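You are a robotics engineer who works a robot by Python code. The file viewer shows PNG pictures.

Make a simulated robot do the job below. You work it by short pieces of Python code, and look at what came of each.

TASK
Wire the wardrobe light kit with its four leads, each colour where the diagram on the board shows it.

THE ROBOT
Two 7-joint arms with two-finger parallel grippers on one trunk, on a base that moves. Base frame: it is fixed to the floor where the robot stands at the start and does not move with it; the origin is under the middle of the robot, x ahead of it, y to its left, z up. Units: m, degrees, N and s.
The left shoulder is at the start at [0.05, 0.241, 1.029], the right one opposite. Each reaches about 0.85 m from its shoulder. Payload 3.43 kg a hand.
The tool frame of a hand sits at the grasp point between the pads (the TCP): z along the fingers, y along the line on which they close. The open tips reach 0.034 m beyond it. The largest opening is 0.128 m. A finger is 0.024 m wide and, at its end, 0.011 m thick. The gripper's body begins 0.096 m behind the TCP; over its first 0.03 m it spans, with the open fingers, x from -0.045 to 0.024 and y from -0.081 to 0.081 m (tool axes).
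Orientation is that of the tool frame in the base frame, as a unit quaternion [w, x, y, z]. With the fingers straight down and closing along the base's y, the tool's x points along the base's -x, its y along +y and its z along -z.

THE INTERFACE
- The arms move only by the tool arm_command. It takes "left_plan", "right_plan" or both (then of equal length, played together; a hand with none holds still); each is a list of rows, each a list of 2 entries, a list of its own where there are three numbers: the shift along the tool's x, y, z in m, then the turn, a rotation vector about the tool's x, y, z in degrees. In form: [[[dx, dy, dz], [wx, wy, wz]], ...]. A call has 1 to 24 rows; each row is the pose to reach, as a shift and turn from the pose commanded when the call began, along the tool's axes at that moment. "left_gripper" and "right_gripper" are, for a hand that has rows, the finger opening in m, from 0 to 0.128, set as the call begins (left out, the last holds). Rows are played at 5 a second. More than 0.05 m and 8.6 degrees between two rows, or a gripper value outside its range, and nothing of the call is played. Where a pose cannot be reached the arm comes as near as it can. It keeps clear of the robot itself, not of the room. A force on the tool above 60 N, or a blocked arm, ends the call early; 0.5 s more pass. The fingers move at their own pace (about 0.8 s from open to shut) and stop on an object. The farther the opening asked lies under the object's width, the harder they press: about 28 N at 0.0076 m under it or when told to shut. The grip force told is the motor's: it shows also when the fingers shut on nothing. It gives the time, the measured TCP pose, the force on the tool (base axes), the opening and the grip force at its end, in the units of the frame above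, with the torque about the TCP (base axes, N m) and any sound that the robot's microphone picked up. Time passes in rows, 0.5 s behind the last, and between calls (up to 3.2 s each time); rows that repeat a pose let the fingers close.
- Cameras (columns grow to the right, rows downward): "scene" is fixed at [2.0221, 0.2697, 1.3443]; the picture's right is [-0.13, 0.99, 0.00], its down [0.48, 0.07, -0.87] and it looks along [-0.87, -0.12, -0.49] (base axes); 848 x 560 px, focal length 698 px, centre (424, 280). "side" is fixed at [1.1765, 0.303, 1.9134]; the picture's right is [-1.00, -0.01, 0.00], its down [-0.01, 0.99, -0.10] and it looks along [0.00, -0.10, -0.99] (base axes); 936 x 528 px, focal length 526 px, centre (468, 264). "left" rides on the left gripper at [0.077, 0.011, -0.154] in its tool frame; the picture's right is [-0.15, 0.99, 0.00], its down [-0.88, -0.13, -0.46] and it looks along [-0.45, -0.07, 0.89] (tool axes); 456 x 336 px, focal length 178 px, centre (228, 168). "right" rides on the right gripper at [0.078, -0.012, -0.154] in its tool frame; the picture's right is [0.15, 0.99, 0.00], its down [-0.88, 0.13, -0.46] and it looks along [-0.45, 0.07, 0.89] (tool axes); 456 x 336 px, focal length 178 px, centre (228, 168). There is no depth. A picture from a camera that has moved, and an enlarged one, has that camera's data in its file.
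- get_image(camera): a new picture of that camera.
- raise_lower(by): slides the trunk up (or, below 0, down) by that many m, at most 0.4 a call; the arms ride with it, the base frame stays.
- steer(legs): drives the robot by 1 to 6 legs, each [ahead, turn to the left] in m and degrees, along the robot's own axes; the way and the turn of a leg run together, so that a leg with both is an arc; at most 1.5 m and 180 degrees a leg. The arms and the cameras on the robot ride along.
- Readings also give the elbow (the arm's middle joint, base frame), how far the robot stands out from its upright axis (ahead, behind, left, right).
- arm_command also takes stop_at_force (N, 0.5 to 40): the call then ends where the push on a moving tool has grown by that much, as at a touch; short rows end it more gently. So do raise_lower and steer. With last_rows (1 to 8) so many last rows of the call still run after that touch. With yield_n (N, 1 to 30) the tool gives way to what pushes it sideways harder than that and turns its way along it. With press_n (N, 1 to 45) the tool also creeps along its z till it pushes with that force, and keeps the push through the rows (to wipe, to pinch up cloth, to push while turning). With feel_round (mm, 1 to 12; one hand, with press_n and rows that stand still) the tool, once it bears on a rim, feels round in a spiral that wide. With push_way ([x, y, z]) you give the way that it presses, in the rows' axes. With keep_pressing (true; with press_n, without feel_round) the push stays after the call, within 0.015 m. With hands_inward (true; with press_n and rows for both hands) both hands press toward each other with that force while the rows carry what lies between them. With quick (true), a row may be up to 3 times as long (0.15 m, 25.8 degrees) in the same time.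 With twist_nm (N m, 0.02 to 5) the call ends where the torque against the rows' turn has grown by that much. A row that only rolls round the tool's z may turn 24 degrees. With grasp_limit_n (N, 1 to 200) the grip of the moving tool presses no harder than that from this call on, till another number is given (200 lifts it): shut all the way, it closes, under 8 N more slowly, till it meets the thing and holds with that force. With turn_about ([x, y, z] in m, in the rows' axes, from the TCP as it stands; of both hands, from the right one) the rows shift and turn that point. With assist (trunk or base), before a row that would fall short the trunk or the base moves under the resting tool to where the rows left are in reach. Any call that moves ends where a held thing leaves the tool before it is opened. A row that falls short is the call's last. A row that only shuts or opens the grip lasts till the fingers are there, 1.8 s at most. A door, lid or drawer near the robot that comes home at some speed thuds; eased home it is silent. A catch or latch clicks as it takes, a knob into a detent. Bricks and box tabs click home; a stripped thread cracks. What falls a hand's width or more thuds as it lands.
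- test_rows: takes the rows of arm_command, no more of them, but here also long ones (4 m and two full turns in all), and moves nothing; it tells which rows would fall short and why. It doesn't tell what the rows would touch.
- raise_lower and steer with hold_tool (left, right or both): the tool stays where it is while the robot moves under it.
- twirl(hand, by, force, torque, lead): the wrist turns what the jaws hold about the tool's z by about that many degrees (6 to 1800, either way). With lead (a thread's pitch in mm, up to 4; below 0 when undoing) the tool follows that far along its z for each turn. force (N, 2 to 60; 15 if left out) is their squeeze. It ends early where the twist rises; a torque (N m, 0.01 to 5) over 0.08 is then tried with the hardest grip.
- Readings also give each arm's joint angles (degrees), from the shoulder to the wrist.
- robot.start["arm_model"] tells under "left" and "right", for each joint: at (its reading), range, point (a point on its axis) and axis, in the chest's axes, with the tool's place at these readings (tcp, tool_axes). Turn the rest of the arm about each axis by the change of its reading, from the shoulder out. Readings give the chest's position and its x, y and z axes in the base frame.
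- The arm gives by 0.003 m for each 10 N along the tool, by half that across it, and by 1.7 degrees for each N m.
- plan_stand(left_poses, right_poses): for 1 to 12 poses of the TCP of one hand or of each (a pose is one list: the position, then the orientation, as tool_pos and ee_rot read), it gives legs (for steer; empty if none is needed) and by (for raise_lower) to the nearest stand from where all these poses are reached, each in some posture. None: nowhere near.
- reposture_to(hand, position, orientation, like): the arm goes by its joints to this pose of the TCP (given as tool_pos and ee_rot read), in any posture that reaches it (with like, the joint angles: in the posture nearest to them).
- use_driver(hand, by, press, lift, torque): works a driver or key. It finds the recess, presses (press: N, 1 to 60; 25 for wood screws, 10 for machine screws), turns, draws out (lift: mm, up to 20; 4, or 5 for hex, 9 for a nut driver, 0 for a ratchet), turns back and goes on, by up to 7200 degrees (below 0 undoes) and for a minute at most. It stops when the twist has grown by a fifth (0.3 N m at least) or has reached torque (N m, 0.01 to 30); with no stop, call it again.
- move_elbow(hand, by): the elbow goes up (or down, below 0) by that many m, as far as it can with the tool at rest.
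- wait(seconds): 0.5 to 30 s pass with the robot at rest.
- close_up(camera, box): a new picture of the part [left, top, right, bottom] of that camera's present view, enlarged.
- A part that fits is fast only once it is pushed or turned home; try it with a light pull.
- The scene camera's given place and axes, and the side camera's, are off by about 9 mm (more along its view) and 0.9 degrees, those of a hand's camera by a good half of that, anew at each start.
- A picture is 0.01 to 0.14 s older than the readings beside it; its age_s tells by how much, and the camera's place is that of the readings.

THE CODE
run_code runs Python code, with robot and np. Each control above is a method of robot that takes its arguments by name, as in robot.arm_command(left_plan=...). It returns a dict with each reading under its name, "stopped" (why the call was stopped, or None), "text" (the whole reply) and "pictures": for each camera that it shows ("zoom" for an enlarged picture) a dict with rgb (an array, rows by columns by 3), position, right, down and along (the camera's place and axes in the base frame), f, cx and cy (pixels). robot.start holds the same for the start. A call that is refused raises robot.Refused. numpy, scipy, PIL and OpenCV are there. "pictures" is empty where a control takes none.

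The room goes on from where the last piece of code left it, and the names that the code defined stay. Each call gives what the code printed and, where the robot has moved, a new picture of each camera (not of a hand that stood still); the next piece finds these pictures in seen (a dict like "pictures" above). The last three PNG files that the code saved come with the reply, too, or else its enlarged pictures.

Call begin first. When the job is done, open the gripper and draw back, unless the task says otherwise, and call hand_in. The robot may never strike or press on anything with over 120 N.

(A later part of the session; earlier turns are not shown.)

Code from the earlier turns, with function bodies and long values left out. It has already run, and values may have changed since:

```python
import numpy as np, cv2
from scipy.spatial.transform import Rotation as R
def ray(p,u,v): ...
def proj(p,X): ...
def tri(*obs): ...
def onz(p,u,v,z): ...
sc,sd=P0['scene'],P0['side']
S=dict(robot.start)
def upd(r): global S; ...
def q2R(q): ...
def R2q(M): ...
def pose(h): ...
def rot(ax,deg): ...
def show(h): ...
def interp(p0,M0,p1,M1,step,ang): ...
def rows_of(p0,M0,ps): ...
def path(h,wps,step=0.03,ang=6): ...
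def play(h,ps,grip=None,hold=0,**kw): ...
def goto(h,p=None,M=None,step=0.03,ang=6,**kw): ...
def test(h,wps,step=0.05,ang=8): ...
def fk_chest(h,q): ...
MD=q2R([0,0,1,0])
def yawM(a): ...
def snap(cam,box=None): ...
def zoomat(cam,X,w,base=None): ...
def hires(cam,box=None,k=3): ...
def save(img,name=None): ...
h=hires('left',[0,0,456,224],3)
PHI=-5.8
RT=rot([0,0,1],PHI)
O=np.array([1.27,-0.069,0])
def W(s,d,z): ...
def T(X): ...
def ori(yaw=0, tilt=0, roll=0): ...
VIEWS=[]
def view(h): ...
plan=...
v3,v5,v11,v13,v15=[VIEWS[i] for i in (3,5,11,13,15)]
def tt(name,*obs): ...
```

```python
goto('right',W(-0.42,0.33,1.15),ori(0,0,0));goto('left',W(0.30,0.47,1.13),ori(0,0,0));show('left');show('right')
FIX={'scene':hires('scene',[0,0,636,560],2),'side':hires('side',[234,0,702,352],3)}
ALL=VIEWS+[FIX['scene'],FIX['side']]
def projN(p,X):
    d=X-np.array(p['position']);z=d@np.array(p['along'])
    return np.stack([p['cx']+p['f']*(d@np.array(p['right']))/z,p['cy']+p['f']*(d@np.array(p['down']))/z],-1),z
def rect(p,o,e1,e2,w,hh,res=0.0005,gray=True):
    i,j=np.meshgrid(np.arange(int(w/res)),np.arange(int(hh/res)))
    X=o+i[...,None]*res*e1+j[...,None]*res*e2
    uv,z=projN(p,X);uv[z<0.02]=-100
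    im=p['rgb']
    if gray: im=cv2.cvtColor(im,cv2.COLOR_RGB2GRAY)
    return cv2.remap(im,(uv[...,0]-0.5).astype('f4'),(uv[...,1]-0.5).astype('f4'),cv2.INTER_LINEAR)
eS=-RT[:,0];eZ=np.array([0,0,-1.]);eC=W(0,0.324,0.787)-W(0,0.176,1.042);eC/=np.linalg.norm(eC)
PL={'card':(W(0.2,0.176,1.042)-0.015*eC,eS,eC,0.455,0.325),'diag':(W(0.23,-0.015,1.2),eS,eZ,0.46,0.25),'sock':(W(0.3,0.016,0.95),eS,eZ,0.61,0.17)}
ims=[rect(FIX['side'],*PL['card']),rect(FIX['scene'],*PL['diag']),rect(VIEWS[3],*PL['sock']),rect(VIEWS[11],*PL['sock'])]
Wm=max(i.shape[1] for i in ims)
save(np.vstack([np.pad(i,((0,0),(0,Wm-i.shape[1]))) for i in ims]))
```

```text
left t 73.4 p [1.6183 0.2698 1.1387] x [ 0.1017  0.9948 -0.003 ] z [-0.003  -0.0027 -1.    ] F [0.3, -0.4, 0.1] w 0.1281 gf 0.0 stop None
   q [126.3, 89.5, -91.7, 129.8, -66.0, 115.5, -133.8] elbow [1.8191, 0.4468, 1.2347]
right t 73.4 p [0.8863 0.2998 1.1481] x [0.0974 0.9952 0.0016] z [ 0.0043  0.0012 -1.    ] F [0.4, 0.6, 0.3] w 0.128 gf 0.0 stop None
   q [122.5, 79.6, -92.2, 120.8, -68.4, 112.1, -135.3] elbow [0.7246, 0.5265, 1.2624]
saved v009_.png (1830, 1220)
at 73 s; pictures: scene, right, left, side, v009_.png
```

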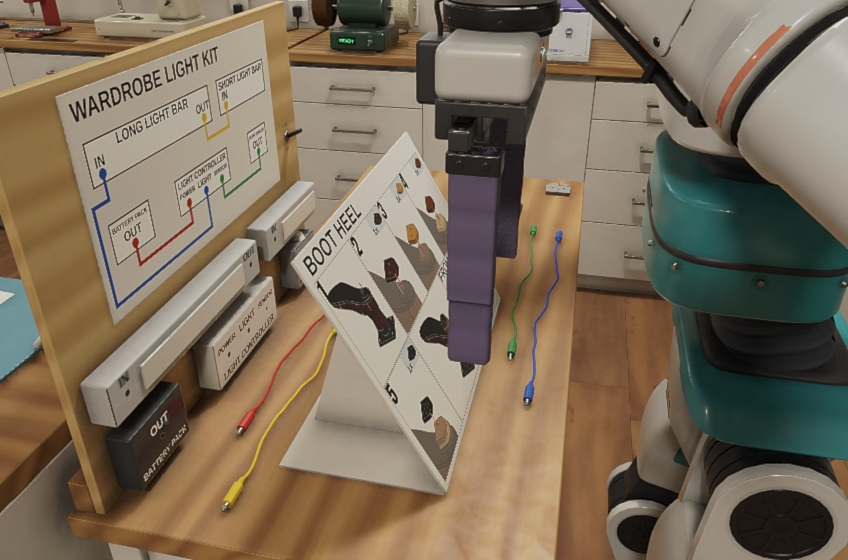

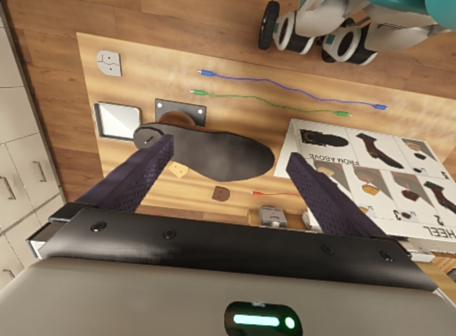

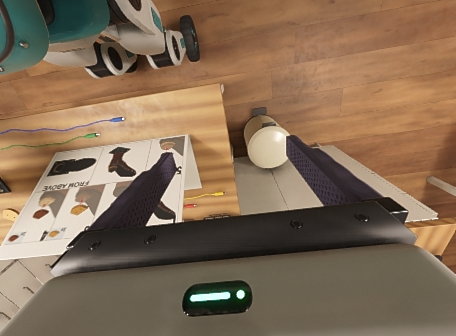

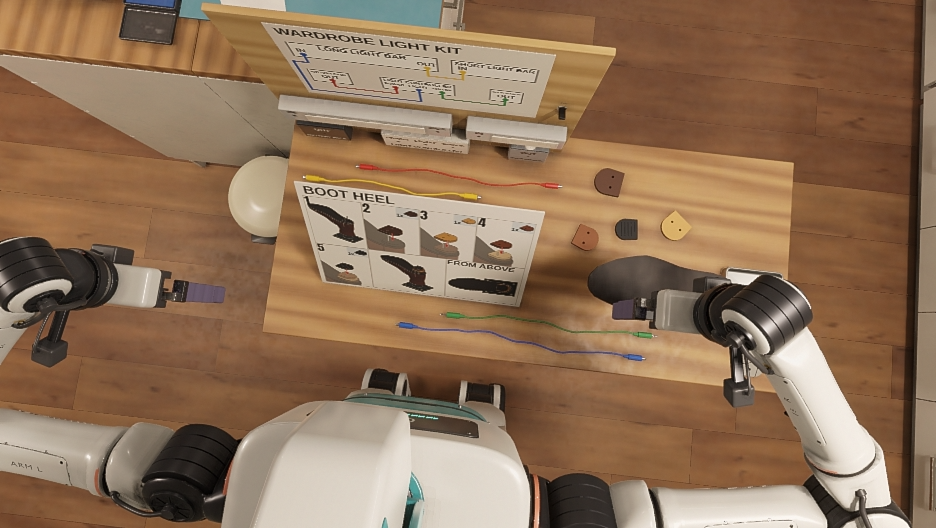

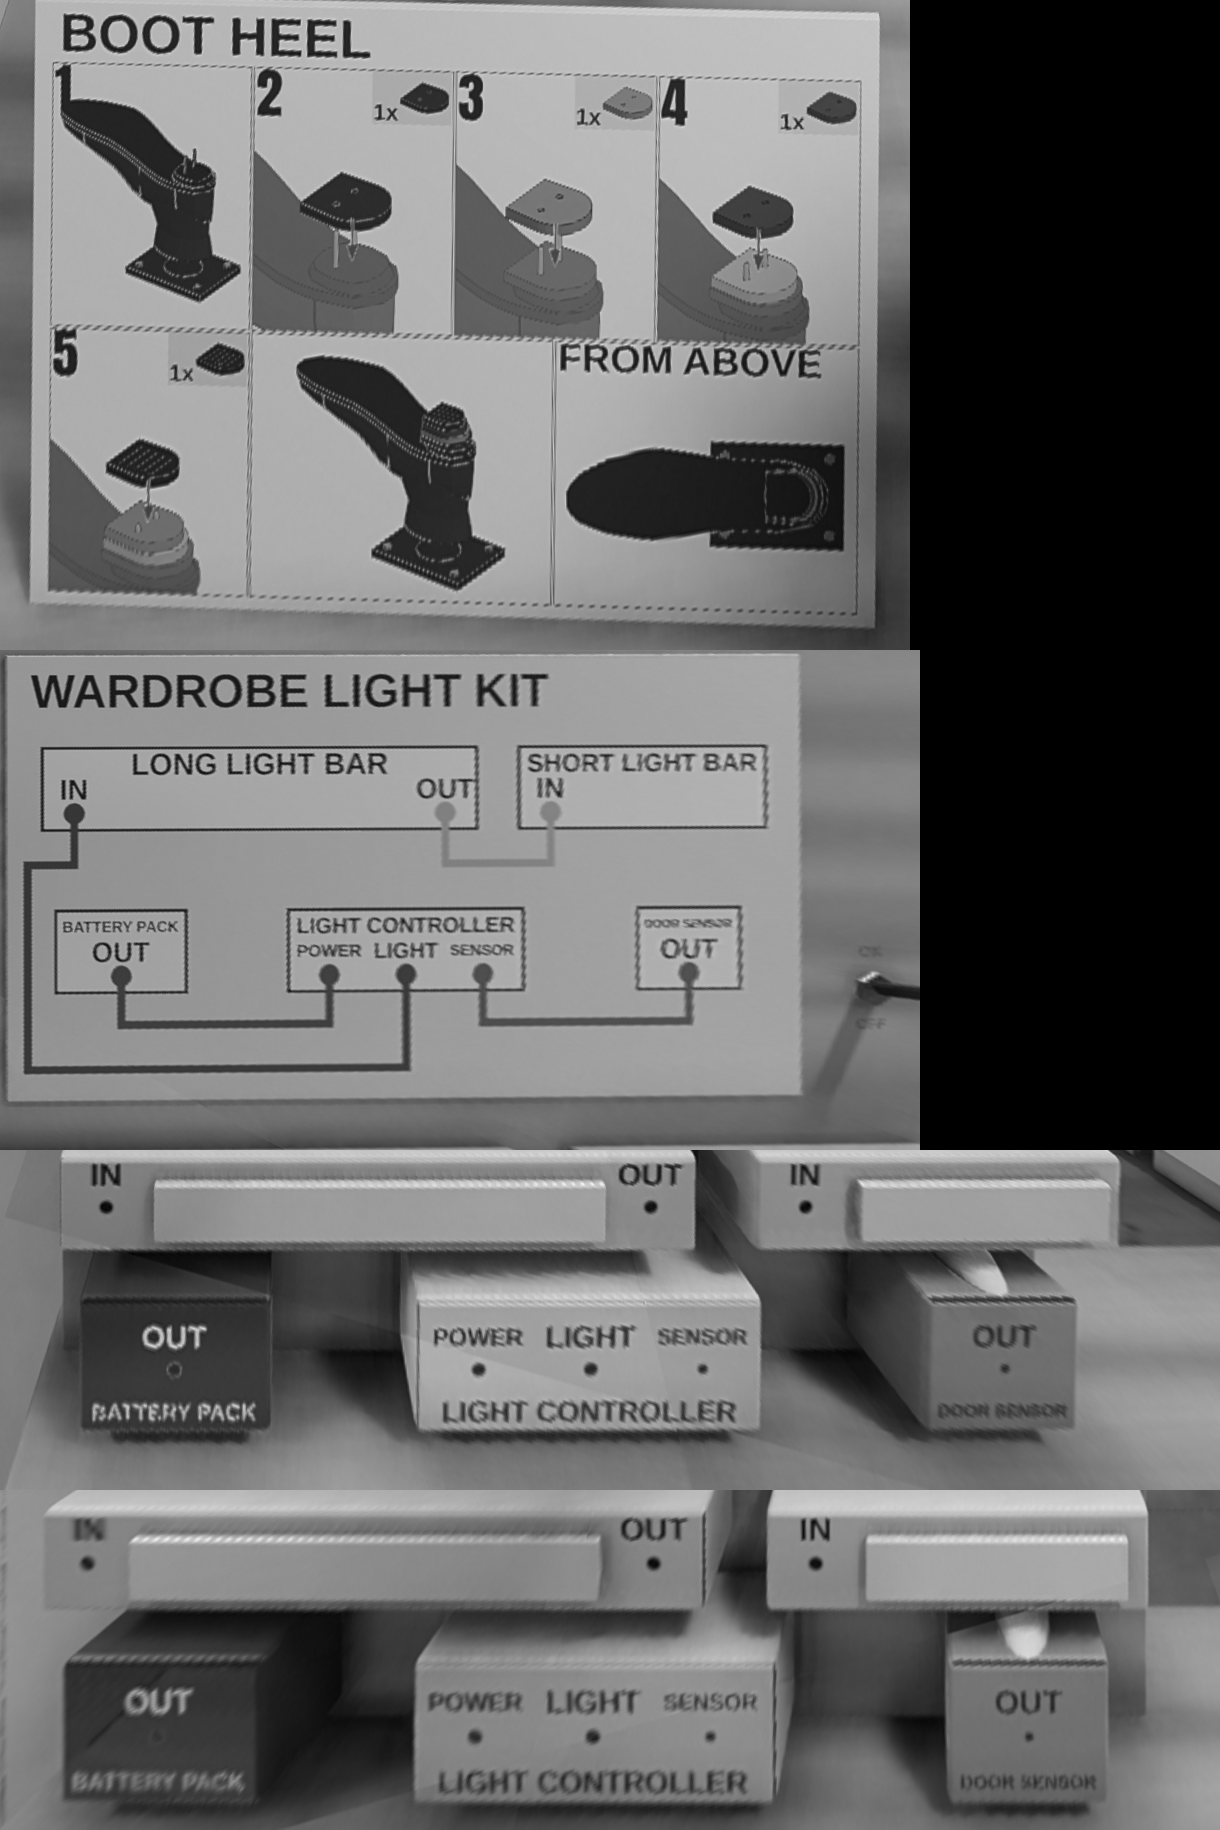

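```python
from scipy.optimize import least_squares
from scipy.sparse import lil_matrix
CC={c:np.zeros(6) for c in('left','right','scene','side')}
def camR(p):
    M=np.array([p['right'],p['down'],p['along']],float).T
    U,_,Vt=np.linalg.svd(M);return U@Vt
def cal(p,cam=None,extra=None):
    cam=cam or p['cam'];c=CC[cam]+(0 if extra is None else extra);M=camR(p)
    M2=M@R.from_rotvec(c[:3]).as_matrix()
    o=dict(p);o['position']=np.array(p['position'])+M@c[3:];o['right'],o['down'],o['along']=M2.T;o['cam']=cam
    return o
def match(views,search=26):
    tracks=[]
    for name,ref in (('card',19),('diag',18),('sock',3),('sock',11)):
        o,e1,e2,w,hh=PL[name]
        ims=[cv2.GaussianBlur(rect(v,*PL[name]),(0,0),1.2) for v in views]
        I0=ims[ref];mask=np.zeros_like(I0);mask[30:-30,30:-30]=255
        if name=='card': mask[:, :55]=0;mask[:,-60:]=0;mask[-55:]=0
        if name=='diag': mask[:,800:]=0;mask[-70:]=0
        if name=='sock':
            mask[:]=0
            if ref==3:
                for (x,y) in [(106,40),(650,40),(174,200),(478,200),(590,200),(702,200),(520,255),(660,255)]: mask[y-1:y+2,x-1:x+2]=255
                cs=[(106,42),(650,42),(174,200),(478,203),(590,203),(702,203),(520,258),(660,258)]
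            else: cs=[(815,56),(1029,228),(654,56),(593,228),(710,228)]
        else: cs=cv2.goodFeaturesToTrack(I0,70,0.05,35,mask=mask,blockSize=15)[:,0].astype(int)
        hw=28
        for x,y in cs:
            tp=I0[y-hw:y+hw+1,x-hw:x+hw+1];tr=[]
            for k,I in enumerate(ims):
                Ip=np.pad(I,search+hw);sub=Ip[y:y+2*(search+hw)+1,x:x+2*(search+hw)+1]
                m=cv2.matchTemplate(sub,tp,cv2.TM_CCOEFF_NORMED);_,mx,_,(a,b)=cv2.minMaxLoc(m)
                if mx<0.86 or a in(0,2*search) or b in(0,2*search):continue
                da=0.5*(m[b,a-1]-m[b,a+1])/(m[b,a-1]-2*mx+m[b,a+1]);db=0.5*(m[b-1,a]-m[b+1,a])/(m[b-1,a]-2*mx+m[b+1,a])
                X=o+(x+a-search+da)*0.0005*e1+(y+b-search+db)*0.0005*e2
                tr.append((k,*proj(views[k],X)))
            if len(tr)>=4: tracks.append((name,tr))
    return tracks
cams=['left','right','scene','side']
def BA(tracks):
    nv=len(ALL);X0=[]
    cv_=[cal(v) for v in ALL]
    for n,tr in tracks: X0.append(tri(*[(cv_[k],u,v) for k,u,v in tr])[0])
    X0=np.array(X0);obs=np.array([(i,k,u,v) for i,(n,tr) in enumerate(tracks) for k,u,v in tr])
    ii,kk=obs[:,0].astype(int),obs[:,1].astype(int)
    ci=np.array([cams.index(v['cam']) for v in ALL]);Ms=np.array([camR(v) for v in ALL]);Ps=np.array([v['position'] for v in ALL])
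    K=np.array([(v['f'],v['cx'],v['cy']) for v in ALL])
    sig=np.array([[0.001]*3+[0.0004]*3 if c<2 else [1e-5]*6 for c in ci])
    def res(x):
        c=x[:24].reshape(4,6);e=x[24:24+6*nv].reshape(nv,6);X=x[24+6*nv:].reshape(-1,3)
        t=c[ci]+e;M2=Ms@R.from_rotvec(t[:,:3]).as_matrix();P2=Ps+np.einsum('nij,nj->ni',Ms,t[:,3:])
        d=np.einsum('nji,nj->ni',M2[kk],X[ii]-P2[kk])
        r=K[kk,:1]*d[:,:2]/d[:,2:]+K[kk,1:]-obs[:,2:]
        rr=r/0.4;nn=np.linalg.norm(rr,axis=1,keepdims=True)+1e-9
        rr=rr*np.sqrt(4*np.log1p(nn**2/4))/nn
        res.r=r
        return np.concatenate([rr.ravel(),(e/sig).ravel(),(c/np.array([0.012]*3+[0.008]*3)).ravel()])
    x=np.concatenate([np.array([CC[c] for c in cams]).ravel(),np.zeros(6*nv),X0.ravel()])
    for it in range(25):
        r0=res(x);J=np.zeros((len(r0),len(x)))
        for j in range(len(x)):
            xx=x.copy();xx[j]+=1e-6;J[:,j]=(res(xx)-r0)/1e-6
        Hh=J.T@J;dx=np.linalg.solve(Hh+1e-6*np.diag(np.diag(Hh)),-J.T@r0)
        s=1.
        while s>0.01 and (res(x+s*dx)**2).sum()>(r0**2).sum(): s/=2
        x=x+s*dx
        if np.abs(s*dx[:24]).max()<2e-5:break
    res(x);print('it',it,'median px',np.median(np.linalg.norm(res.r,axis=1)),'n',len(obs),np.bincount(kk))
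    sdv=np.sqrt(np.diag(np.linalg.inv(Hh)))[:24].reshape(4,6)
    for i,c in enumerate(cams): CC[c]=x[6*i:6*i+6].copy();print(c,np.degrees(CC[c][:3]),CC[c][3:]*1000,'sd',np.degrees(sdv[i,:3]),sdv[i,3:]*1000)
    e=x[24:24+6*nv].reshape(nv,6);print('view rms',np.degrees(e[:,:3].std(0)),e[:,3:].std(0)*1000)
    return x[24+6*nv:].reshape(-1,3),e
import time;t0=time.time()
tracks=match([cal(v) for v in ALL],30);print(len(tracks),time.time()-t0)
XP,EV=BA(tracks);print(time.time()-t0)
for name in PL:
    Y=np.array([T(X) for X,(n,_) in zip(XP,tracks) if n==name])
    A=np.c_[np.ones(len(Y)),Y[:,0],Y[:,2]-1];co=np.linalg.lstsq(A,Y[:,1],rcond=None)[0];print(name,len(Y),'d=',co,'rms',(A@co-Y[:,1]).std())
```

```text
85 8.110801458358765
it 16 median px 0.12869280229916483 n 903 [75 60 74 28 29 15 64 43 71 70 77 11 31 11 62 12 17 75  4 74]
left [ 0.5299 -0.3851 -0.0063] [ 0.1059  1.5724 -0.8732] sd [0.0302 0.0352 0.0391] [0.2323 0.4199 0.5628]
right [-0.1215  0.0328  0.1121] [-5.0602 -0.969   5.7815] sd [0.0323 0.0366 0.0404] [0.2429 0.4244 0.5805]
scene [-0.1982  0.3081 -1.8242] [ -1.4545   2.6949 -10.5056] sd [0.3706 0.3896 0.0888] [6.0635 5.7453 1.5556]
side [ 0.2053  0.0401 -0.3074] [-1.3711  6.5061 15.9356] sd [0.0376 0.0389 0.0409] [0.6422 0.6167 0.9596]
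view rms [0.0338 0.0379 0.0401] [0.461  0.3636 0.4424]
11.43940806388855
card 70 d= [ 0.201  -0.0104 -0.5775] rms 0.00012020126648555396
diag 2 d= [-0.0148  0.002  -0.0003] rms 3.469446951953614e-18
sock 13 d= [ 0.0142 -0.0014  0.0001] rms 3.90344176989775e-05
at 73 s; pictures: none, as the robot has not moved
```

```python
CC['scene']=np.zeros(6)
PHI=-5.88;RT=rot([0,0,1],PHI);O=np.array([1.27,-0.069,0])+0.0142*np.array([0.1011,0.9949,0])
# from here: d=0 is the socket plane
eS=-RT[:,0]
PL['diag']=(W(0.23,-0.029,1.2),eS,eZ,0.46,0.25);PL['sock']=(W(0.3,0.0,0.95),eS,eZ,0.61,0.17)
Yc=np.array([X for X,(n,_) in zip(XP,tracks) if n=='card']);cm=Yc.mean(0);nn=np.linalg.svd(Yc-cm)[2][2]
e1=np.cross(nn,[0,0,1]);e1/=np.linalg.norm(e1);e1*=np.sign(e1@eS);e2=np.cross(nn,e1);e2*=-np.sign(e2[2])
o=PL['card'][0];o=o-nn*((o-cm)@nn);PL['card']=(o,e1,e2,0.455,0.325)
cv_=[cal(v) for v in ALL]
ims=[rect(cv_[i],*PL['sock']) for i in (3,11,18,19)]
save(np.vstack(ims))
```

```text
saved v010_.png (1360, 1220)
at 73 s; pictures: v010_.png
```

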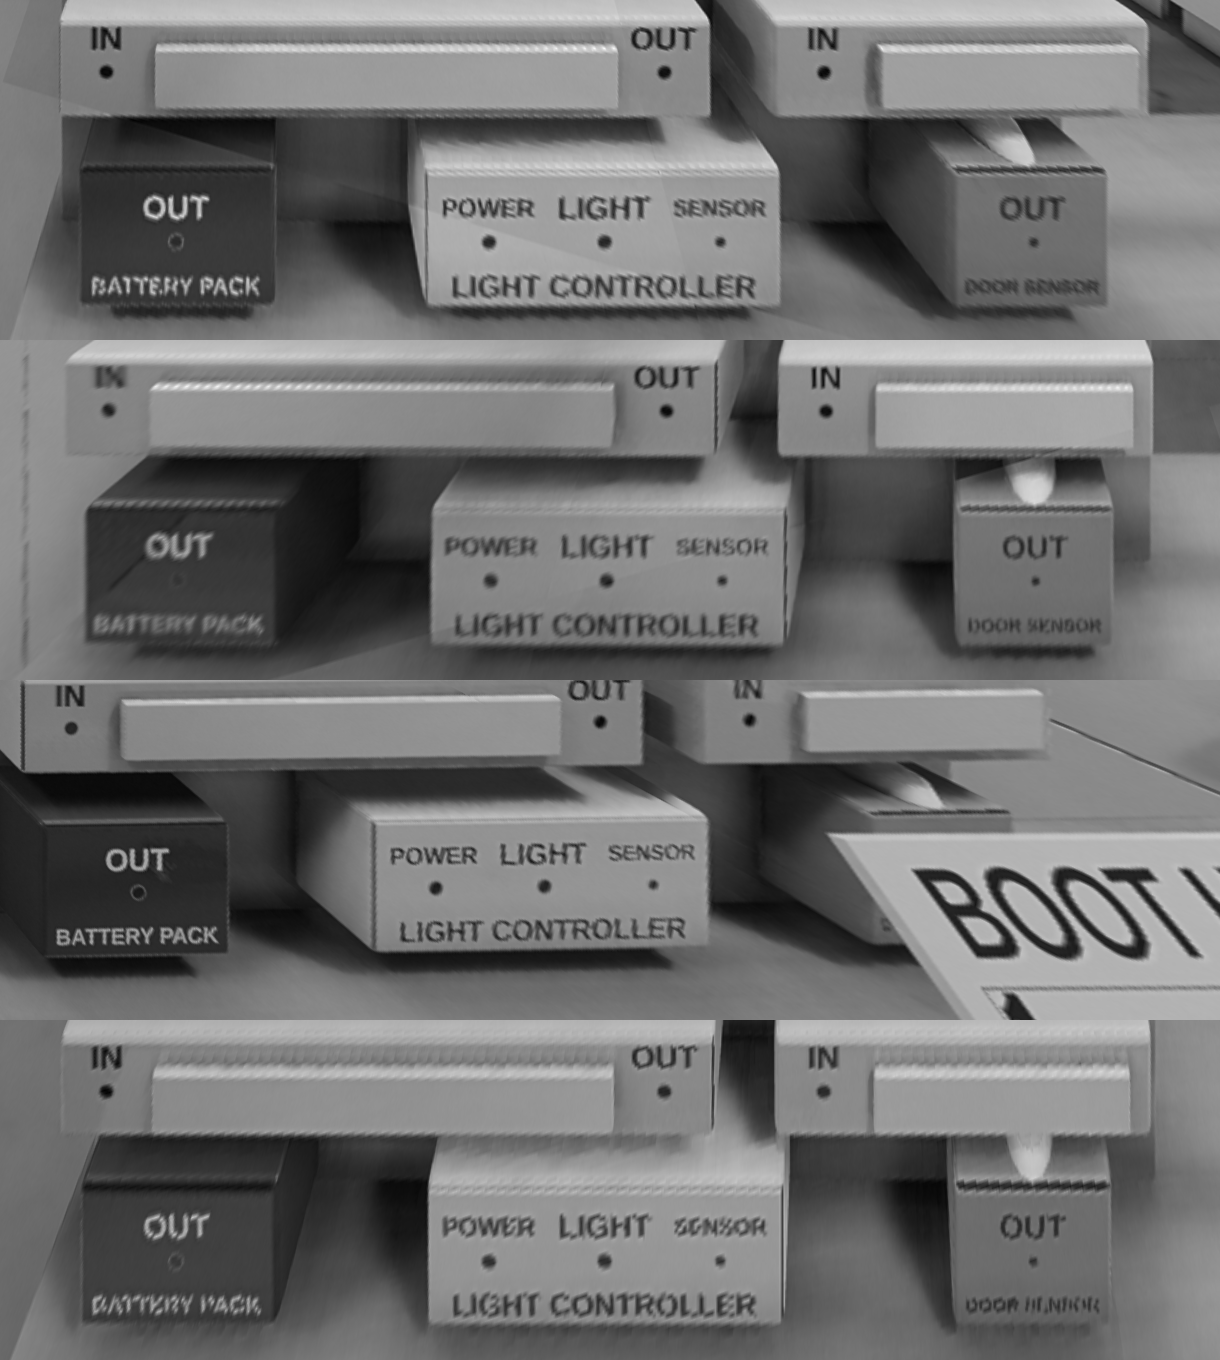

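```python
def sk(x,y): return PL['sock'][0]+x*0.0005*eS+y*0.0005*eZ
good=[(106,72),(664,72),(823,72),(176,241),(489,241),(604,241),(720,241)]
bad=[(71,48),(600,42),(749,40),(138,212),(435,208),(544,206),(653,205)]
S3=[sk(*g) for g in good];U2=[proj(ALL[18],sk(*b)) for b in bad]
for X,uv in ((W(0.184,0.16,1.042),(292*2,268*2)),(W(-0.236,0.164,1.042),(408*2,131*2)),(W(0.184,0.308,0.787),(445*2,491*2))): S3.append(X);U2.append(np.array(uv,float))
wt=[1]*7+[0.3]*3
def rs(c): 
    p=cal(ALL[18],'scene',c);return np.concatenate([w*(proj(p,X)-u) for X,u,w in zip(S3,U2,wt)]+[c/np.array([0.02]*3+[0.01]*3)])
c=least_squares(rs,np.zeros(6)).x;CC['scene']=c;print(c,rs(c))
tracks=match([cal(v) for v in ALL],16);print(len(tracks))
XP,EV=BA(tracks)
for name in PL:
    Y=np.array([T(X) for X,(n,_) in zip(XP,tracks) if n==name])
    A=np.c_[np.ones(len(Y)),Y[:,0],Y[:,2]-1];co=np.linalg.lstsq(A,Y[:,1],rcond=None)[0];print(name,len(Y),'d=',co,'rms',(A@co-Y[:,1]).std())
```

```text
[ 0.0011  0.0094  0.0078  0.0076  0.0015 -0.0034] [-26.5364   3.8843 -24.4517   2.372  -23.9951   2.256  -24.4705   2.85   -23.4235   1.8169 -23.2785   2.1174 -23.0479   1.543   -8.4695  -1.0076
  -8.3155   1.5912  -7.1139  -0.184    0.0566   0.4683   0.3907   0.759    0.1529  -0.3424]
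117
it 7 median px 0.07621004713951002 n 1305 [ 76  63  77  48  39  32  64  76  83  74  87  35  37  15  61  65  76  81  99 117]
left [ 0.5259 -0.3731 -0.02  ] [ 0.0048  1.5858 -0.9398] sd [0.0279 0.0332 0.0372] [0.2133 0.3903 0.5348]
right [-0.1147  0.0374  0.1113] [-5.0734 -0.8092  5.7523] sd [0.0287 0.0342 0.0368] [0.2242 0.4004 0.5302]
scene [0.1654 0.6094 0.4621] [ 6.1877  2.3931 -2.1966] sd [0.0295 0.0369 0.031 ] [0.5527 0.6461 0.6969]
side [ 0.2097  0.0371 -0.3227] [-1.2943  6.5057 16.0517] sd [0.0307 0.0316 0.0375] [0.5103 0.4937 0.8845]
view rms [0.0354 0.039  0.0435] [0.555  0.3989 0.5083]
card 70 d= [ 0.1868 -0.0088 -0.5777] rms 5.590579131425846e-05
diag 34 d= [-0.029   0.0001 -0.0002] rms 1.2532247536176555e-05
sock 13 d= [-0.0001 -0.     -0.0004] rms 3.458498735477419e-05
at 73 s; pictures: none, as the robot has not moved
```

```python
CV=[cal(v,extra=EV[i]) for i,v in enumerate(ALL)]
CC_view_scene=CV[18];SD=CV[19];SC=CV[18]
SOCK0={'longIN':(106,72),'longOUT':(664,72),'shortIN':(823,72),'batt':(176,241),'power':(489,241),'light':(604,241),'sensor':(720,241),'door':(1033,241)}
SOCK={}
for n,(x,y) in SOCK0.items():
    out=[]
    for k in (3,7,11,15,18,19):
        I=rect(CV[k],*PL['sock']).astype(float);sub=I[y-11:y+12,x-11:x+12]
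        bg=np.median(np.r_[sub[0],sub[-1],sub[:,0],sub[:,-1]]);w_=np.clip(bg-sub-0.3*(bg-sub.min()),0,None)
        if n=='batt': w_=np.clip(sub-bg-0.3*(sub.max()-bg),0,None)
        if bg-sub.min()<25 and n!='batt': continue
        jj,ii=np.mgrid[-11:12,-11:12];out.append((k,*(T(sk(x+(w_*ii).sum()/w_.sum(),y+(w_*jj).sum()/w_.sum()))[[0,2]]*1000),np.sqrt((sub<(bg+sub.min())/2).sum()/np.pi)))
    out=np.array(out);m=np.median(out,0);SOCK[n]=np.array([m[1]/1000,0,m[2]/1000]);print(n,m[1:],out[:,1:3].std(0),len(out))
v3,v5,v11,v13,v15=[CV[i] for i in (3,5,11,13,15)];hh_=cal(h)
tt('card top L',(v3,748,141),(v5,850,231),(v15,1215,466));tt('card top R',(v11,441,80),(v13,514,297))
tt('card bot L',(v5,958,201),(hh_,840,515));tt('card bot R',(v13,414,230),(hh_,197,536))
sc0=cal(sc,'scene');sd0=cal(sd,'side')
tt('base back L',(v5,714,241),(sc0,280,465));tt('rib L',(v5,718,115),(sc0,315.5,419))
tt('toggle tip',(v3,26,592),(v13,911,387),(v15,102,299),(sc0,300.5,131))
tt('red L tip',(v3,672,227),(v5,625,213),(v11,1074,279),(v15,870,326));tt('red R tip',(v3,147,322),(v11,507,193),(v13,733,361),(v15,303,9))
tt('yel L tip',(v3,817,145),(v5,692,346),(v11,1245,254),(v15,996,350));tt('yel R tip',(v3,303,236),(v11,743,168),(v13,718,116),(v15,586,95))
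tt('table corner',(hh_,1062,308),(v5,1084,326),(sd0,263,331))
tt('board top R',(sc0,281,2),(sd0,614,53))
tt('short bar top front R',(v3,100,482),(v11,491,364),(v15,199,185))
tt('diffuser top front',(v3,120,467),(v11,513,353),(v15,237,187))
print('base back R',T(onz(v13,656,268,0.782)),'rib R',T(onz(v13,655,146,0.782)))
print('boot toe',T(onz(sd0,588,280,0.95)),T(onz(v13,330,440,0.95)))
```

```text
longIN [246.9246 914.6692   6.3829] [0.4219 0.7388] 6
longOUT [-32.0385 914.7571   6.05  ] [0.2475 0.1285] 6
shortIN [-111.8123  914.7899    6.0896] [0.2236 0.1305] 6
batt [212.2139 829.3656   3.8659] [0.6777 0.7248] 6
power [ 55.6595 829.7648   6.3581] [0.3883 0.1791] 6
light [ -2.1879 829.9774   6.333 ] [0.2597 0.1626] 6
sensor [-60.0343 829.9983   4.2966] [0.2613 0.1094] 6
door [-216.381   830.0366    3.9682] [0.2247 0.8064] 6
card top L T [0.1812 0.158  1.0439] err [0.0001 0.001  0.001 ]
card top R T [-0.2363  0.1617  1.0469] err [0.0002 0.0002]
card bot L T [0.1812 0.3088 0.7858] err [0.0002 0.0002]
card bot R T [-0.2358  0.3117  0.7855] err [0.0011 0.0011]
base back L T [0.1798 0.1171 0.7827] err [0.0003 0.0003]
rib L T [0.0977 0.1297 0.7841] err [0.0007 0.0007]
toggle tip T [-0.2522 -0.0052  1.0318] err [0.0008 0.0017 0.0023 0.0021]
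red L tip T [0.149  0.05   0.7836] err [0.0011 0.0008 0.0008 0.0015]
red R tip T [-0.3008  0.0448  0.7874] err [0.0007 0.0002 0.0005 0.0003]
yel L tip T [0.2592 0.0883 0.7864] err [0.0004 0.0012 0.0009 0.0008]
yel R tip T [-0.13    0.088   0.7881] err [0.0003 0.0004 0.0004 0.0002]
table corner T [0.2941 0.4258 0.7784] err [0.0015 0.0012 0.0015]
board top R T [-0.2884 -0.0345  1.2077] err [0.0001 0.0001]
short bar top front R T [-0.2747 -0.002   0.9388] err [0.0003 0.0003 0.0001]
diffuser top front T [-0.2633  0.001   0.929 ] err [0.0006 0.0003 0.0009]
base back R [-0.2366  0.1202  0.782 ] rib R [-0.1537  0.131   0.782 ]
boot toe [-0.3382  0.2552  0.95  ] [-0.3503  0.3008  0.95  ]
at 73 s; pictures: none, as the robot has not moved
```

```python
goto('left',W(0.12,0.36,1.10),ori(0,0,0),grip=0.012,hold=2);show('left')
def overlay(p,h,boxes,col=(255,0,0)):
    im=p['rgb'].copy();P,M=pose(h)
    for lo,hi in boxes:
        c=np.array([[x,y,z] for x in(lo[0],hi[0]) for y in(lo[1],hi[1]) for z in(lo[2],hi[2])])
        uv,_=projN(p,P+c@M.T)
        for i in range(8):
            for b in(1,2,4):
                if i&b==0: cv2.line(im,tuple(int(a) for a in uv[i]),tuple(int(a) for a in uv[i|b]),col,1)
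    return im
HB=[((-0.024,-0.081,-0.16),(0.024,0.081,-0.096)),((-0.045,-0.035,-0.16),(-0.024,0.035,-0.11)),((0.065,-0.005,-0.185),(0.098,0.027,-0.145)),((-0.012,-0.017,-0.096),(0.012,0.017,0.034))]
P,M=pose('left')
z1=cal(zoomat('side',P+[0,0.02,0.15],330,sd0),'side');z2=cal(zoomat('scene',P+[0,0.02,0.08],420,sc0),'scene')
save(overlay(z1,'left',HB));save(overlay(z2,'left',HB))
```

```text
left t 75.4 p [1.4281 0.2897 1.099 ] x [0.1002 0.995  0.0031] z [ 0.0058  0.0025 -1.    ] F [0.1, 0.2, -0.3] w 0.0121 gf 0.1 stop None
   q [121.0, 52.7, -94.3, 138.5, -62.3, 90.0, -94.4] elbow [1.7274, 0.3009, 1.3256]
saved v011_.png (528, 936, 3)
saved v012_.png (560, 848, 3)
at 75 s; pictures: scene, left, side, v011_.png, v012_.png
```

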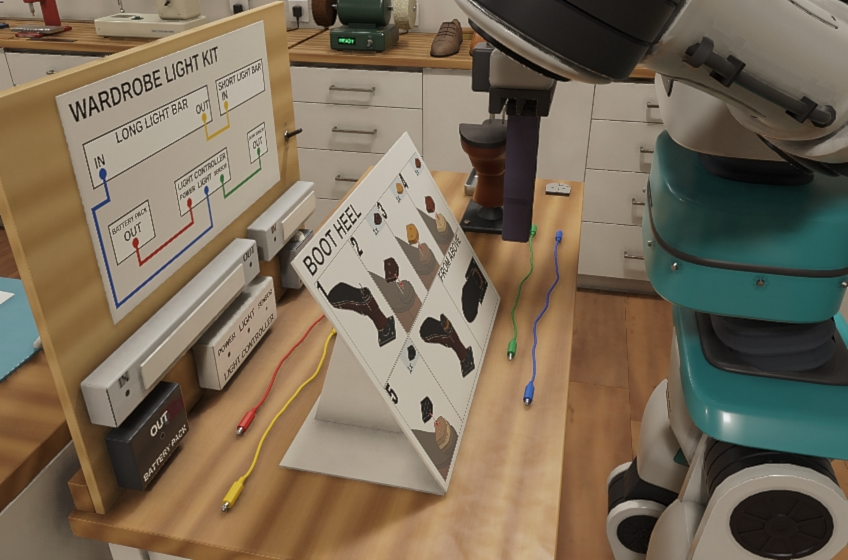

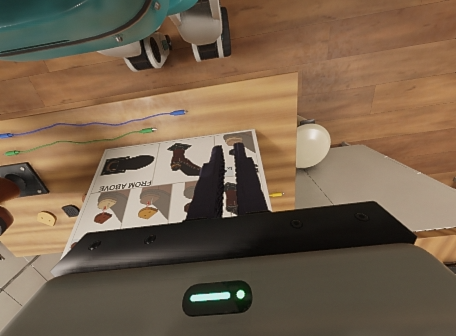

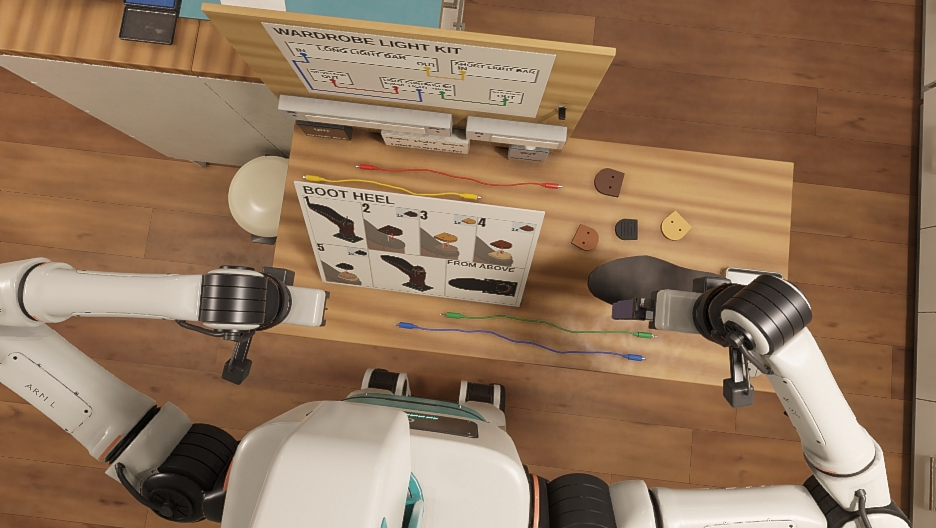

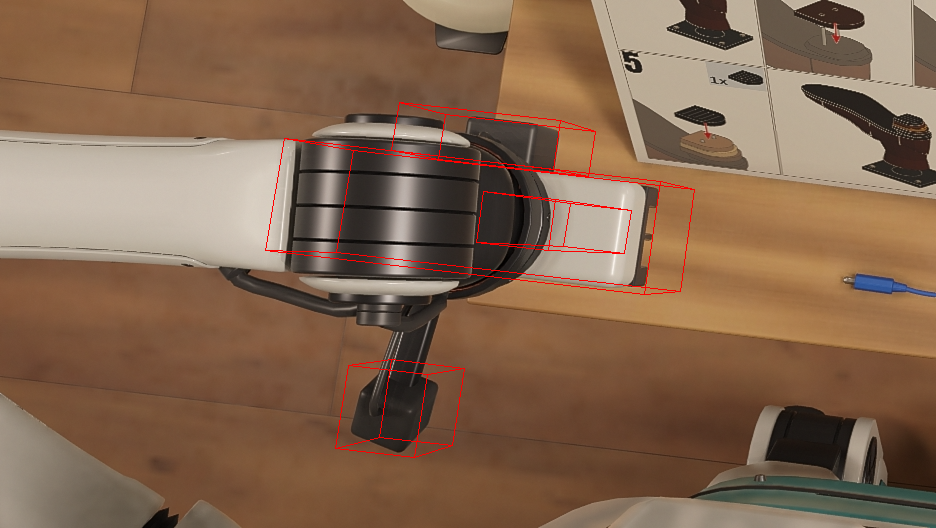

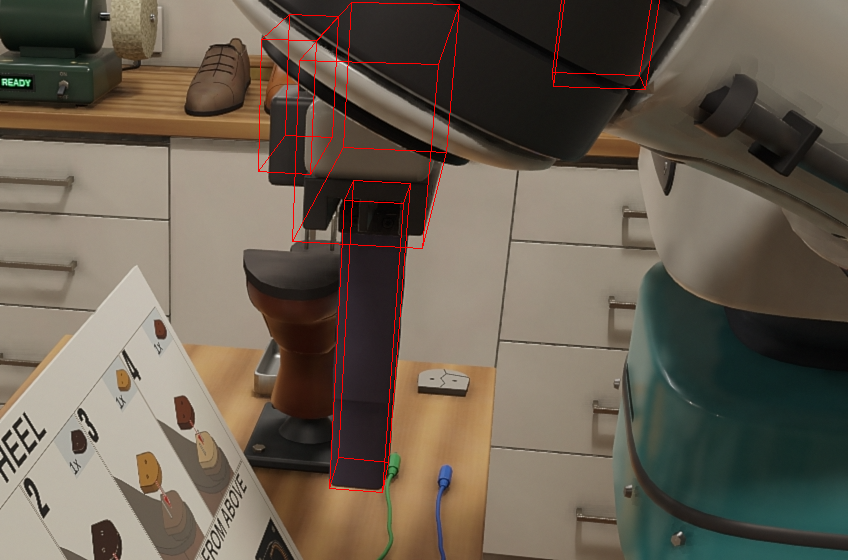

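```python
def onplane(p,u,v,axis,val):
    o,d=ray(p,u,v);o=T(o);d=RT.T@d;return o+d*(val-o[axis])/d[axis]
print('rib edge',onplane(v5,848,18,0,0.098),onplane(v5,718,115,0,0.098),onplane(sc0,337,335,0,0.098),onplane(v13,523,68,0,-0.154))
def top(p,s0,s1,d0,d1,z,res=0.00025):
    # view from above: picture right = -s, picture down = +d (as the side camera)
    return rect(p,W(s1,d0,z),-RT[:,0],RT[:,1],s1-s0,d1-d0,res,gray=False)
def grid(im,s1,d0,res,step=0.01):
    im=im.copy();H,Wd=im.shape[:2]
    for s in np.arange(np.floor(s1/step+1e-6)*step,s1-Wd*res,-step):
        x=int(round((s1-s)/res));cv2.line(im,(x,0),(x,7),(255,255,255),1);cv2.line(im,(x,H-8),(x,H),(255,255,255),1)
        if round(s/step)%2==0: cv2.putText(im,f'{s*1000:.0f}',(x-14,20),0,0.4,(255,255,255),1)
    for d in np.arange(np.ceil(d0/step-1e-6)*step,d0+H*res,step):
        y=int(round((d-d0)/res));cv2.line(im,(0,y),(7,y),(255,255,255),1);cv2.line(im,(Wd-8,y),(Wd,y),(255,255,255),1)
        if round(d/step)%2==0: cv2.putText(im,f'{d*1000:.0f}',(9,y+4),0,0.4,(255,255,255),1)
    return im
ims=[]
for s,d in [(0.235,0.088),(0.125,0.05),(-0.105,0.088),(-0.275,0.045),(-0.09,0.345),(0.0,0.385),(-0.49,0.345),(-0.47,0.39)]:
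    z=cal(zoomat('side',W(s,d,0.786),156,sd0),'side');ims.append(grid(top(z,s-0.05,s+0.05,d-0.025,d+0.025,0.786,0.0002),s+0.05,d-0.025,0.0002,0.005))
ims=[i[:249,:499] for i in ims]
save(np.vstack([np.hstack(ims[i:i+2]) for i in range(0,8,2)]))
save(grid(top(sd0,-0.85,0.32,-0.1,0.45,0.78,0.001),0.32,-0.1,0.001,0.025))
tt('boot toe',(sd0,588,280),(cal(VIEWS[17]),152*3,68*3));print(onplane(sd0,640,256,2,0.95),onplane(sd0,640,308,2,0.95),onplane(sd0,717,311,2,0.98))
```

```text
rib edge [0.098  0.1809 0.9548] [0.098  0.1301 0.7882] [0.098  0.1649 0.9113] [-0.154   0.1794  0.9693]
saved v013_.png (996, 998, 3)
saved v014_.png (550, 1170, 3)
boot toe T [-0.3295  0.2584  0.9928] err [0.0013 0.0013]
[-0.4279  0.2009  0.95  ] [-0.4355  0.2946  0.95  ] [-0.5591  0.2861  0.98  ]
at 75 s; pictures: v013_.png, v014_.png
```

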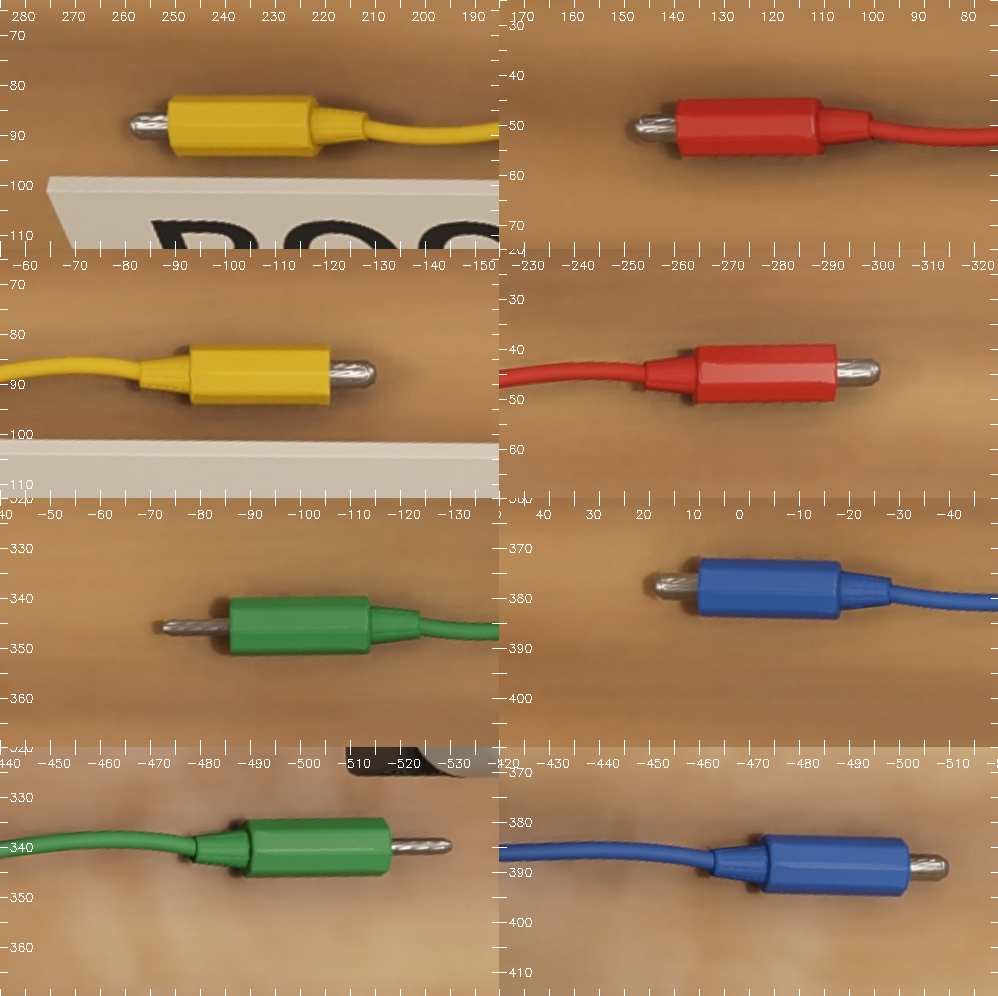

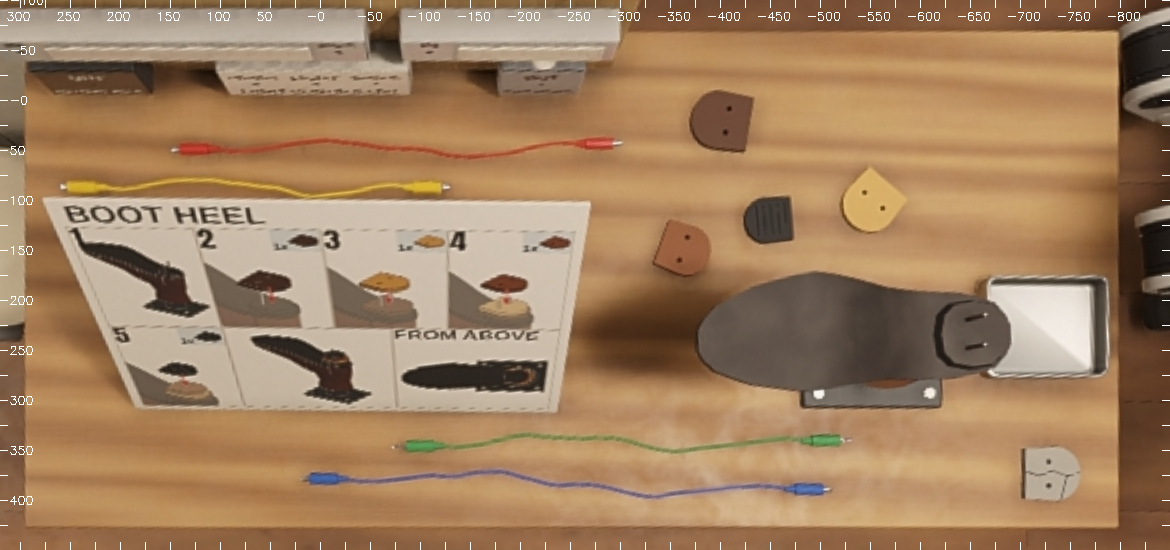

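```python
ENV={}
def box(n,s,d,z): ENV[n]=(np.array([np.mean(s),np.mean(d),np.mean(z)]),np.eye(3),np.array([np.ptp(s),np.ptp(d),np.ptp(z)])/2)
ZT=0.780
box('table',(-0.8,0.295),(-0.07,0.428),(0.75,ZT));box('board',(-0.289,0.275),(-0.047,-0.029),(0.78,1.209))
box('longbar',(-0.055,0.27),(-0.029,0),(0.892,0.941));box('diffL',(-0.008,0.224),(0,0.004),(0.899,0.931))
box('shortbar',(-0.275,-0.089),(-0.029,0),(0.892,0.941));box('diffS',(-0.265,-0.137),(0,0.004),(0.899,0.931))
box('batt',(0.163,0.26),(-0.029,0),(0.797,0.867));box('ctrl',(-0.09,0.087),(-0.029,0),(0.797,0.867));box('door',(-0.254,-0.178),(-0.029,0),(0.797,0.885))
box('toggle',(-0.260,-0.244),(-0.029,0.0),(1.012,1.04));box('boot',(-0.61,-0.327),(0.195,0.308),(0.78,1.005));box('pins',(-0.59,-0.53),(0.23,0.28),(0.98,1.05))
box('base',(-0.237,0.182),(0.117,0.31),(0.78,0.784))
box('lift1',(-0.435,-0.368),(-0.012,0.052),(0.78,0.788));box('lift2',(-0.39,-0.332),(0.118,0.177),(0.78,0.788))
a=np.array([0,0.158,1.046]);b=np.array([0,0.310,0.785]);e=(b-a)/np.linalg.norm(b-a);n_=np.cross([1,0,0],e)
ENV['card']=(np.array([-0.0275,0,0])+(a+b)/2-0.002*n_,np.array([[1,0,0],e,n_]).T,np.array([0.21,0.152,0.003]))
a=np.array([0,0.129,0.784]);b=np.array([0,0.187,0.985]);e=(b-a)/np.linalg.norm(b-a);n_=np.cross(e,[1,0,0]);n_*=np.sign(n_[1])
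for nm,s in(('ribL',0.098),('ribR',-0.154)): ENV[nm]=(np.array([s,0,0])+(a+b)/2+0.008*n_,np.array([[1,0,0],e,n_]).T,np.array([0.003,0.105,0.008]))
def boxpts(lo,hi,st=0.006):
    g=[np.linspace(l,h_,max(2,int(np.ceil((h_-l)/st))+1)) for l,h_ in zip(lo,hi)]
    G=np.stack(np.meshgrid(*g,indexing='ij'),-1);m=np.zeros(G.shape[:3],bool);m[[0,-1]]=1;m[:,[0,-1]]=1;m[:,:,[0,-1]]=1
    return G[m]
from functools import lru_cache
@lru_cache(None)
def handpts(h,w):
    sg=1 if h=='left' else -1;hl=max(0.073,w/2+0.018);parts={}
    parts['body']=boxpts((-0.024,-hl,-0.16),(0.024,hl,-0.096));parts['box']=boxpts((-0.045,-0.035,-0.16),(-0.024,0.035,-0.10))
    parts['cam']=boxpts((0.06,sg*0.012-0.017,-0.187),(0.098,sg*0.012+0.017,-0.147))
    f=np.vstack([boxpts((-0.012,w/2,0.0),(0.012,w/2+0.011,0.034),0.004),boxpts((-0.012,w/2,-0.096),(0.012,w/2+0.019,0.005),0.004)])
    parts['finger']=np.vstack([f,f*[1,-1,1]])
    out={k:(v,0.) for k,v in parts.items()}
    out['flange']=(np.array([[0,0,z] for z in(-0.165,-0.175,-0.185,-0.2)]),0.04);out['wrist']=(np.array([[0,0,-0.236]]),0.047)
    return out
def sdf(X,b):
    q=np.abs((X-b[0])@b[1])-b[2];return np.linalg.norm(np.maximum(q,0),axis=1)+np.minimum(q.max(1),0)
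def clear(h,P,M,w,elbow=None,skip=(('finger','table'),)):
    Pt=T(P);Mt=RT.T@M;res=[]
    parts={k:(Pt+v@Mt.T,r_) for k,(v,r_) in handpts(h,round(w,3)).items()}
    if elbow is not None:
        wr=Pt-0.236*Mt[:,2];el=T(elbow);parts['forearm']=(wr+np.linspace(0,1,30)[:,None]*(el-wr),0.036);parts['elbow']=(el[None],0.07)
    for k,(X,r_) in parts.items():
        for n,b in ENV.items():
            if (k,n) in skip: continue
            res.append((round(float(sdf(X,b).min()-r_),4),k,n))
    return sorted(res)
def check(h,ps,w,k=3,**kw):
    best={}
    for i,(P,M) in enumerate(ps):
        for dd,a,b in clear(h,P,M,w,**kw)[:5]:
            if (a,b) not in best or dd<best[a,b][0]: best[a,b]=(dd,a,b,i)
    out=sorted(best.values());print(h,'clear:',out[:k],'of',len(ps));return out[0][0]
def st(h):
    P,M=pose(h);F=RT.T@np.array(S[h+'_contact_force'])
    print(h,'T',T(P),'F(s,d,z)',F.round(1),'w',S[h+'_grip_width'],'gf',S[h+'_finger_force'],'elbow',T(S[h+'_elbow']).round(3),'q',S[h+'_joint angles'],S['stopped'] or '')
    print('    clear',clear(h,P,M,S[h+'_grip_width'],S[h+'_elbow'])[:4])
ZG=0.0285;XG=0.020;TILT=2.5
def tcp_for(Gt,M,zg=ZG):   # Gt: point on the plug axis between the pads (board frame)
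    return W(*Gt)-zg*M[:,2]
def go(h,wps,grip=None,minclear=0.004,step=0.025,ang=6,skip=(('finger','table'),),**kw):
    w=max(S[h+'_grip_width'],0) if grip is None else grip
    c=check(h,path(h,wps,0.008,3),w,skip=skip)
    assert c>=minclear,'too close'
    r=play(h,path(h,wps,step,ang),grip=grip,**kw);st(h);return r
M=ori(90,TILT)
wps=[(W(0.25,0.3,1.12),ori(45)),(W(0.245,0.088,1.1),M),(tcp_for((0.245,0.088,0.86),M),M),(tcp_for((0.230,0.088,0.83),M),M)]
check('left',path('left',wps,0.008,3),0.03,5);t=test('left',wps)
```

```text
left clear: [(0.0168, 'body', 'card', 76), (0.0194, 'body', 'longbar', 76), (0.0249, 'body', 'diffL', 76), (0.0356, 'flange', 'card', 76), (0.0362, 'cam', 'card', 70)] of 77
every row is in reach
at 75 s; pictures: scene, side
```

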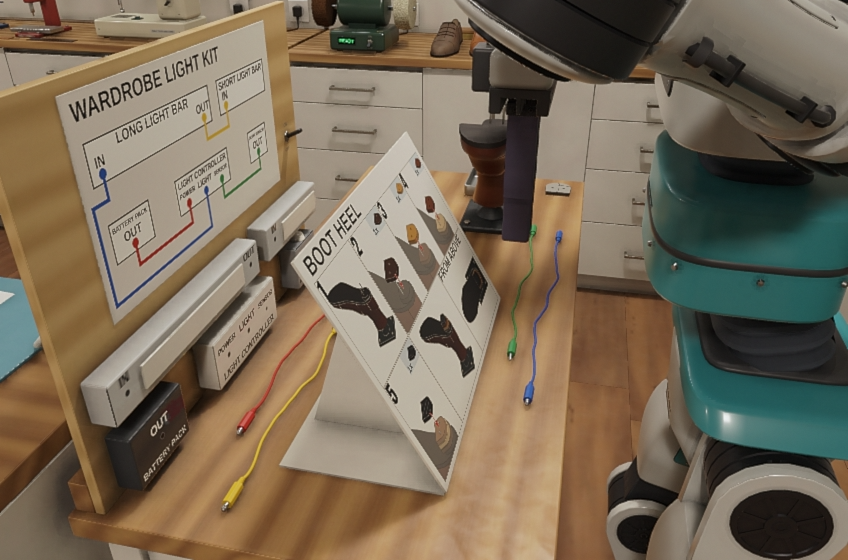

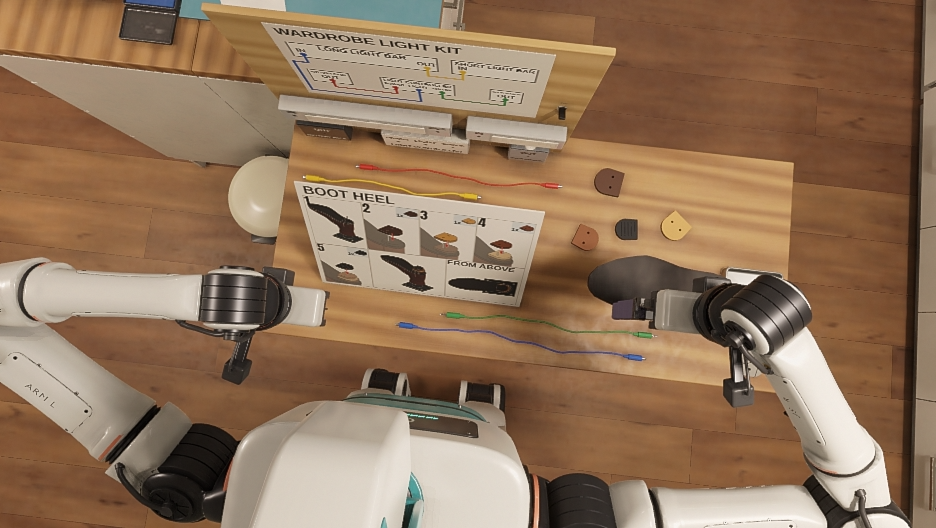

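```python
go('left',wps[:2],grip=0.028)
go('left',wps[2:],step=0.015,hold=2)
def handzoom(h,w=114,pt=(0,0,0.03)):
    P,M=pose(h);z=cal(zoomat(h,P+M@np.array(pt),w),h);z['tool']=(P,M);return z
def mark(p,Xs,col=(0,255,255),r=5):
    im=p['rgb'].copy() if isinstance(p,dict) else p
    for X in Xs:
        u,v=proj(p,X);cv2.drawMarker(im,(int(u),int(v)),col,cv2.MARKER_CROSS,2*r,1)
    return im
z=handzoom('left',114,(0,0,0.06));save(cv2.resize(mark(z,[W(0.250,0.088,0.786),W(0.222,0.088,0.786)]),None,fx=2,fy=2))
```

```text
left clear: [(0.044, 'body', 'board', 44), (0.0533, 'finger', 'card', 33), (0.082, 'box', 'board', 44)] of 45
left T [0.2442 0.088  1.0995] F(s,d,z) [-0.1 -0.4  0.4] w 0.0282 gf 0.1 elbow [0.376 0.352 1.312] q [112.4, 42.7, -105.8, 76.1, -75.9, 94.9, -58.2] 
    clear [(0.0436, 'body', 'board'), (0.0682, 'finger', 'card'), (0.0816, 'box', 'board'), (0.0837, 'finger', 'board')]
left clear: [(0.0168, 'body', 'card', 31), (0.0194, 'body', 'longbar', 31), (0.0249, 'body', 'diffL', 31)] of 32
left T [0.2287 0.0878 0.8595] F(s,d,z) [-0.5 -1.   0.4] w 0.0282 gf 0.0 elbow [0.361 0.324 1.216] q [91.5, 38.7, -116.9, 75.8, -84.5, 66.5, -53.3] 
    clear [(0.0158, 'body', 'card'), (0.0205, 'body', 'longbar'), (0.0262, 'body', 'diffL'), (0.0346, 'flange', 'card')]
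saved v015_.png (672, 912, 3)
at 83 s; pictures: scene, left, side, v015_.png
```

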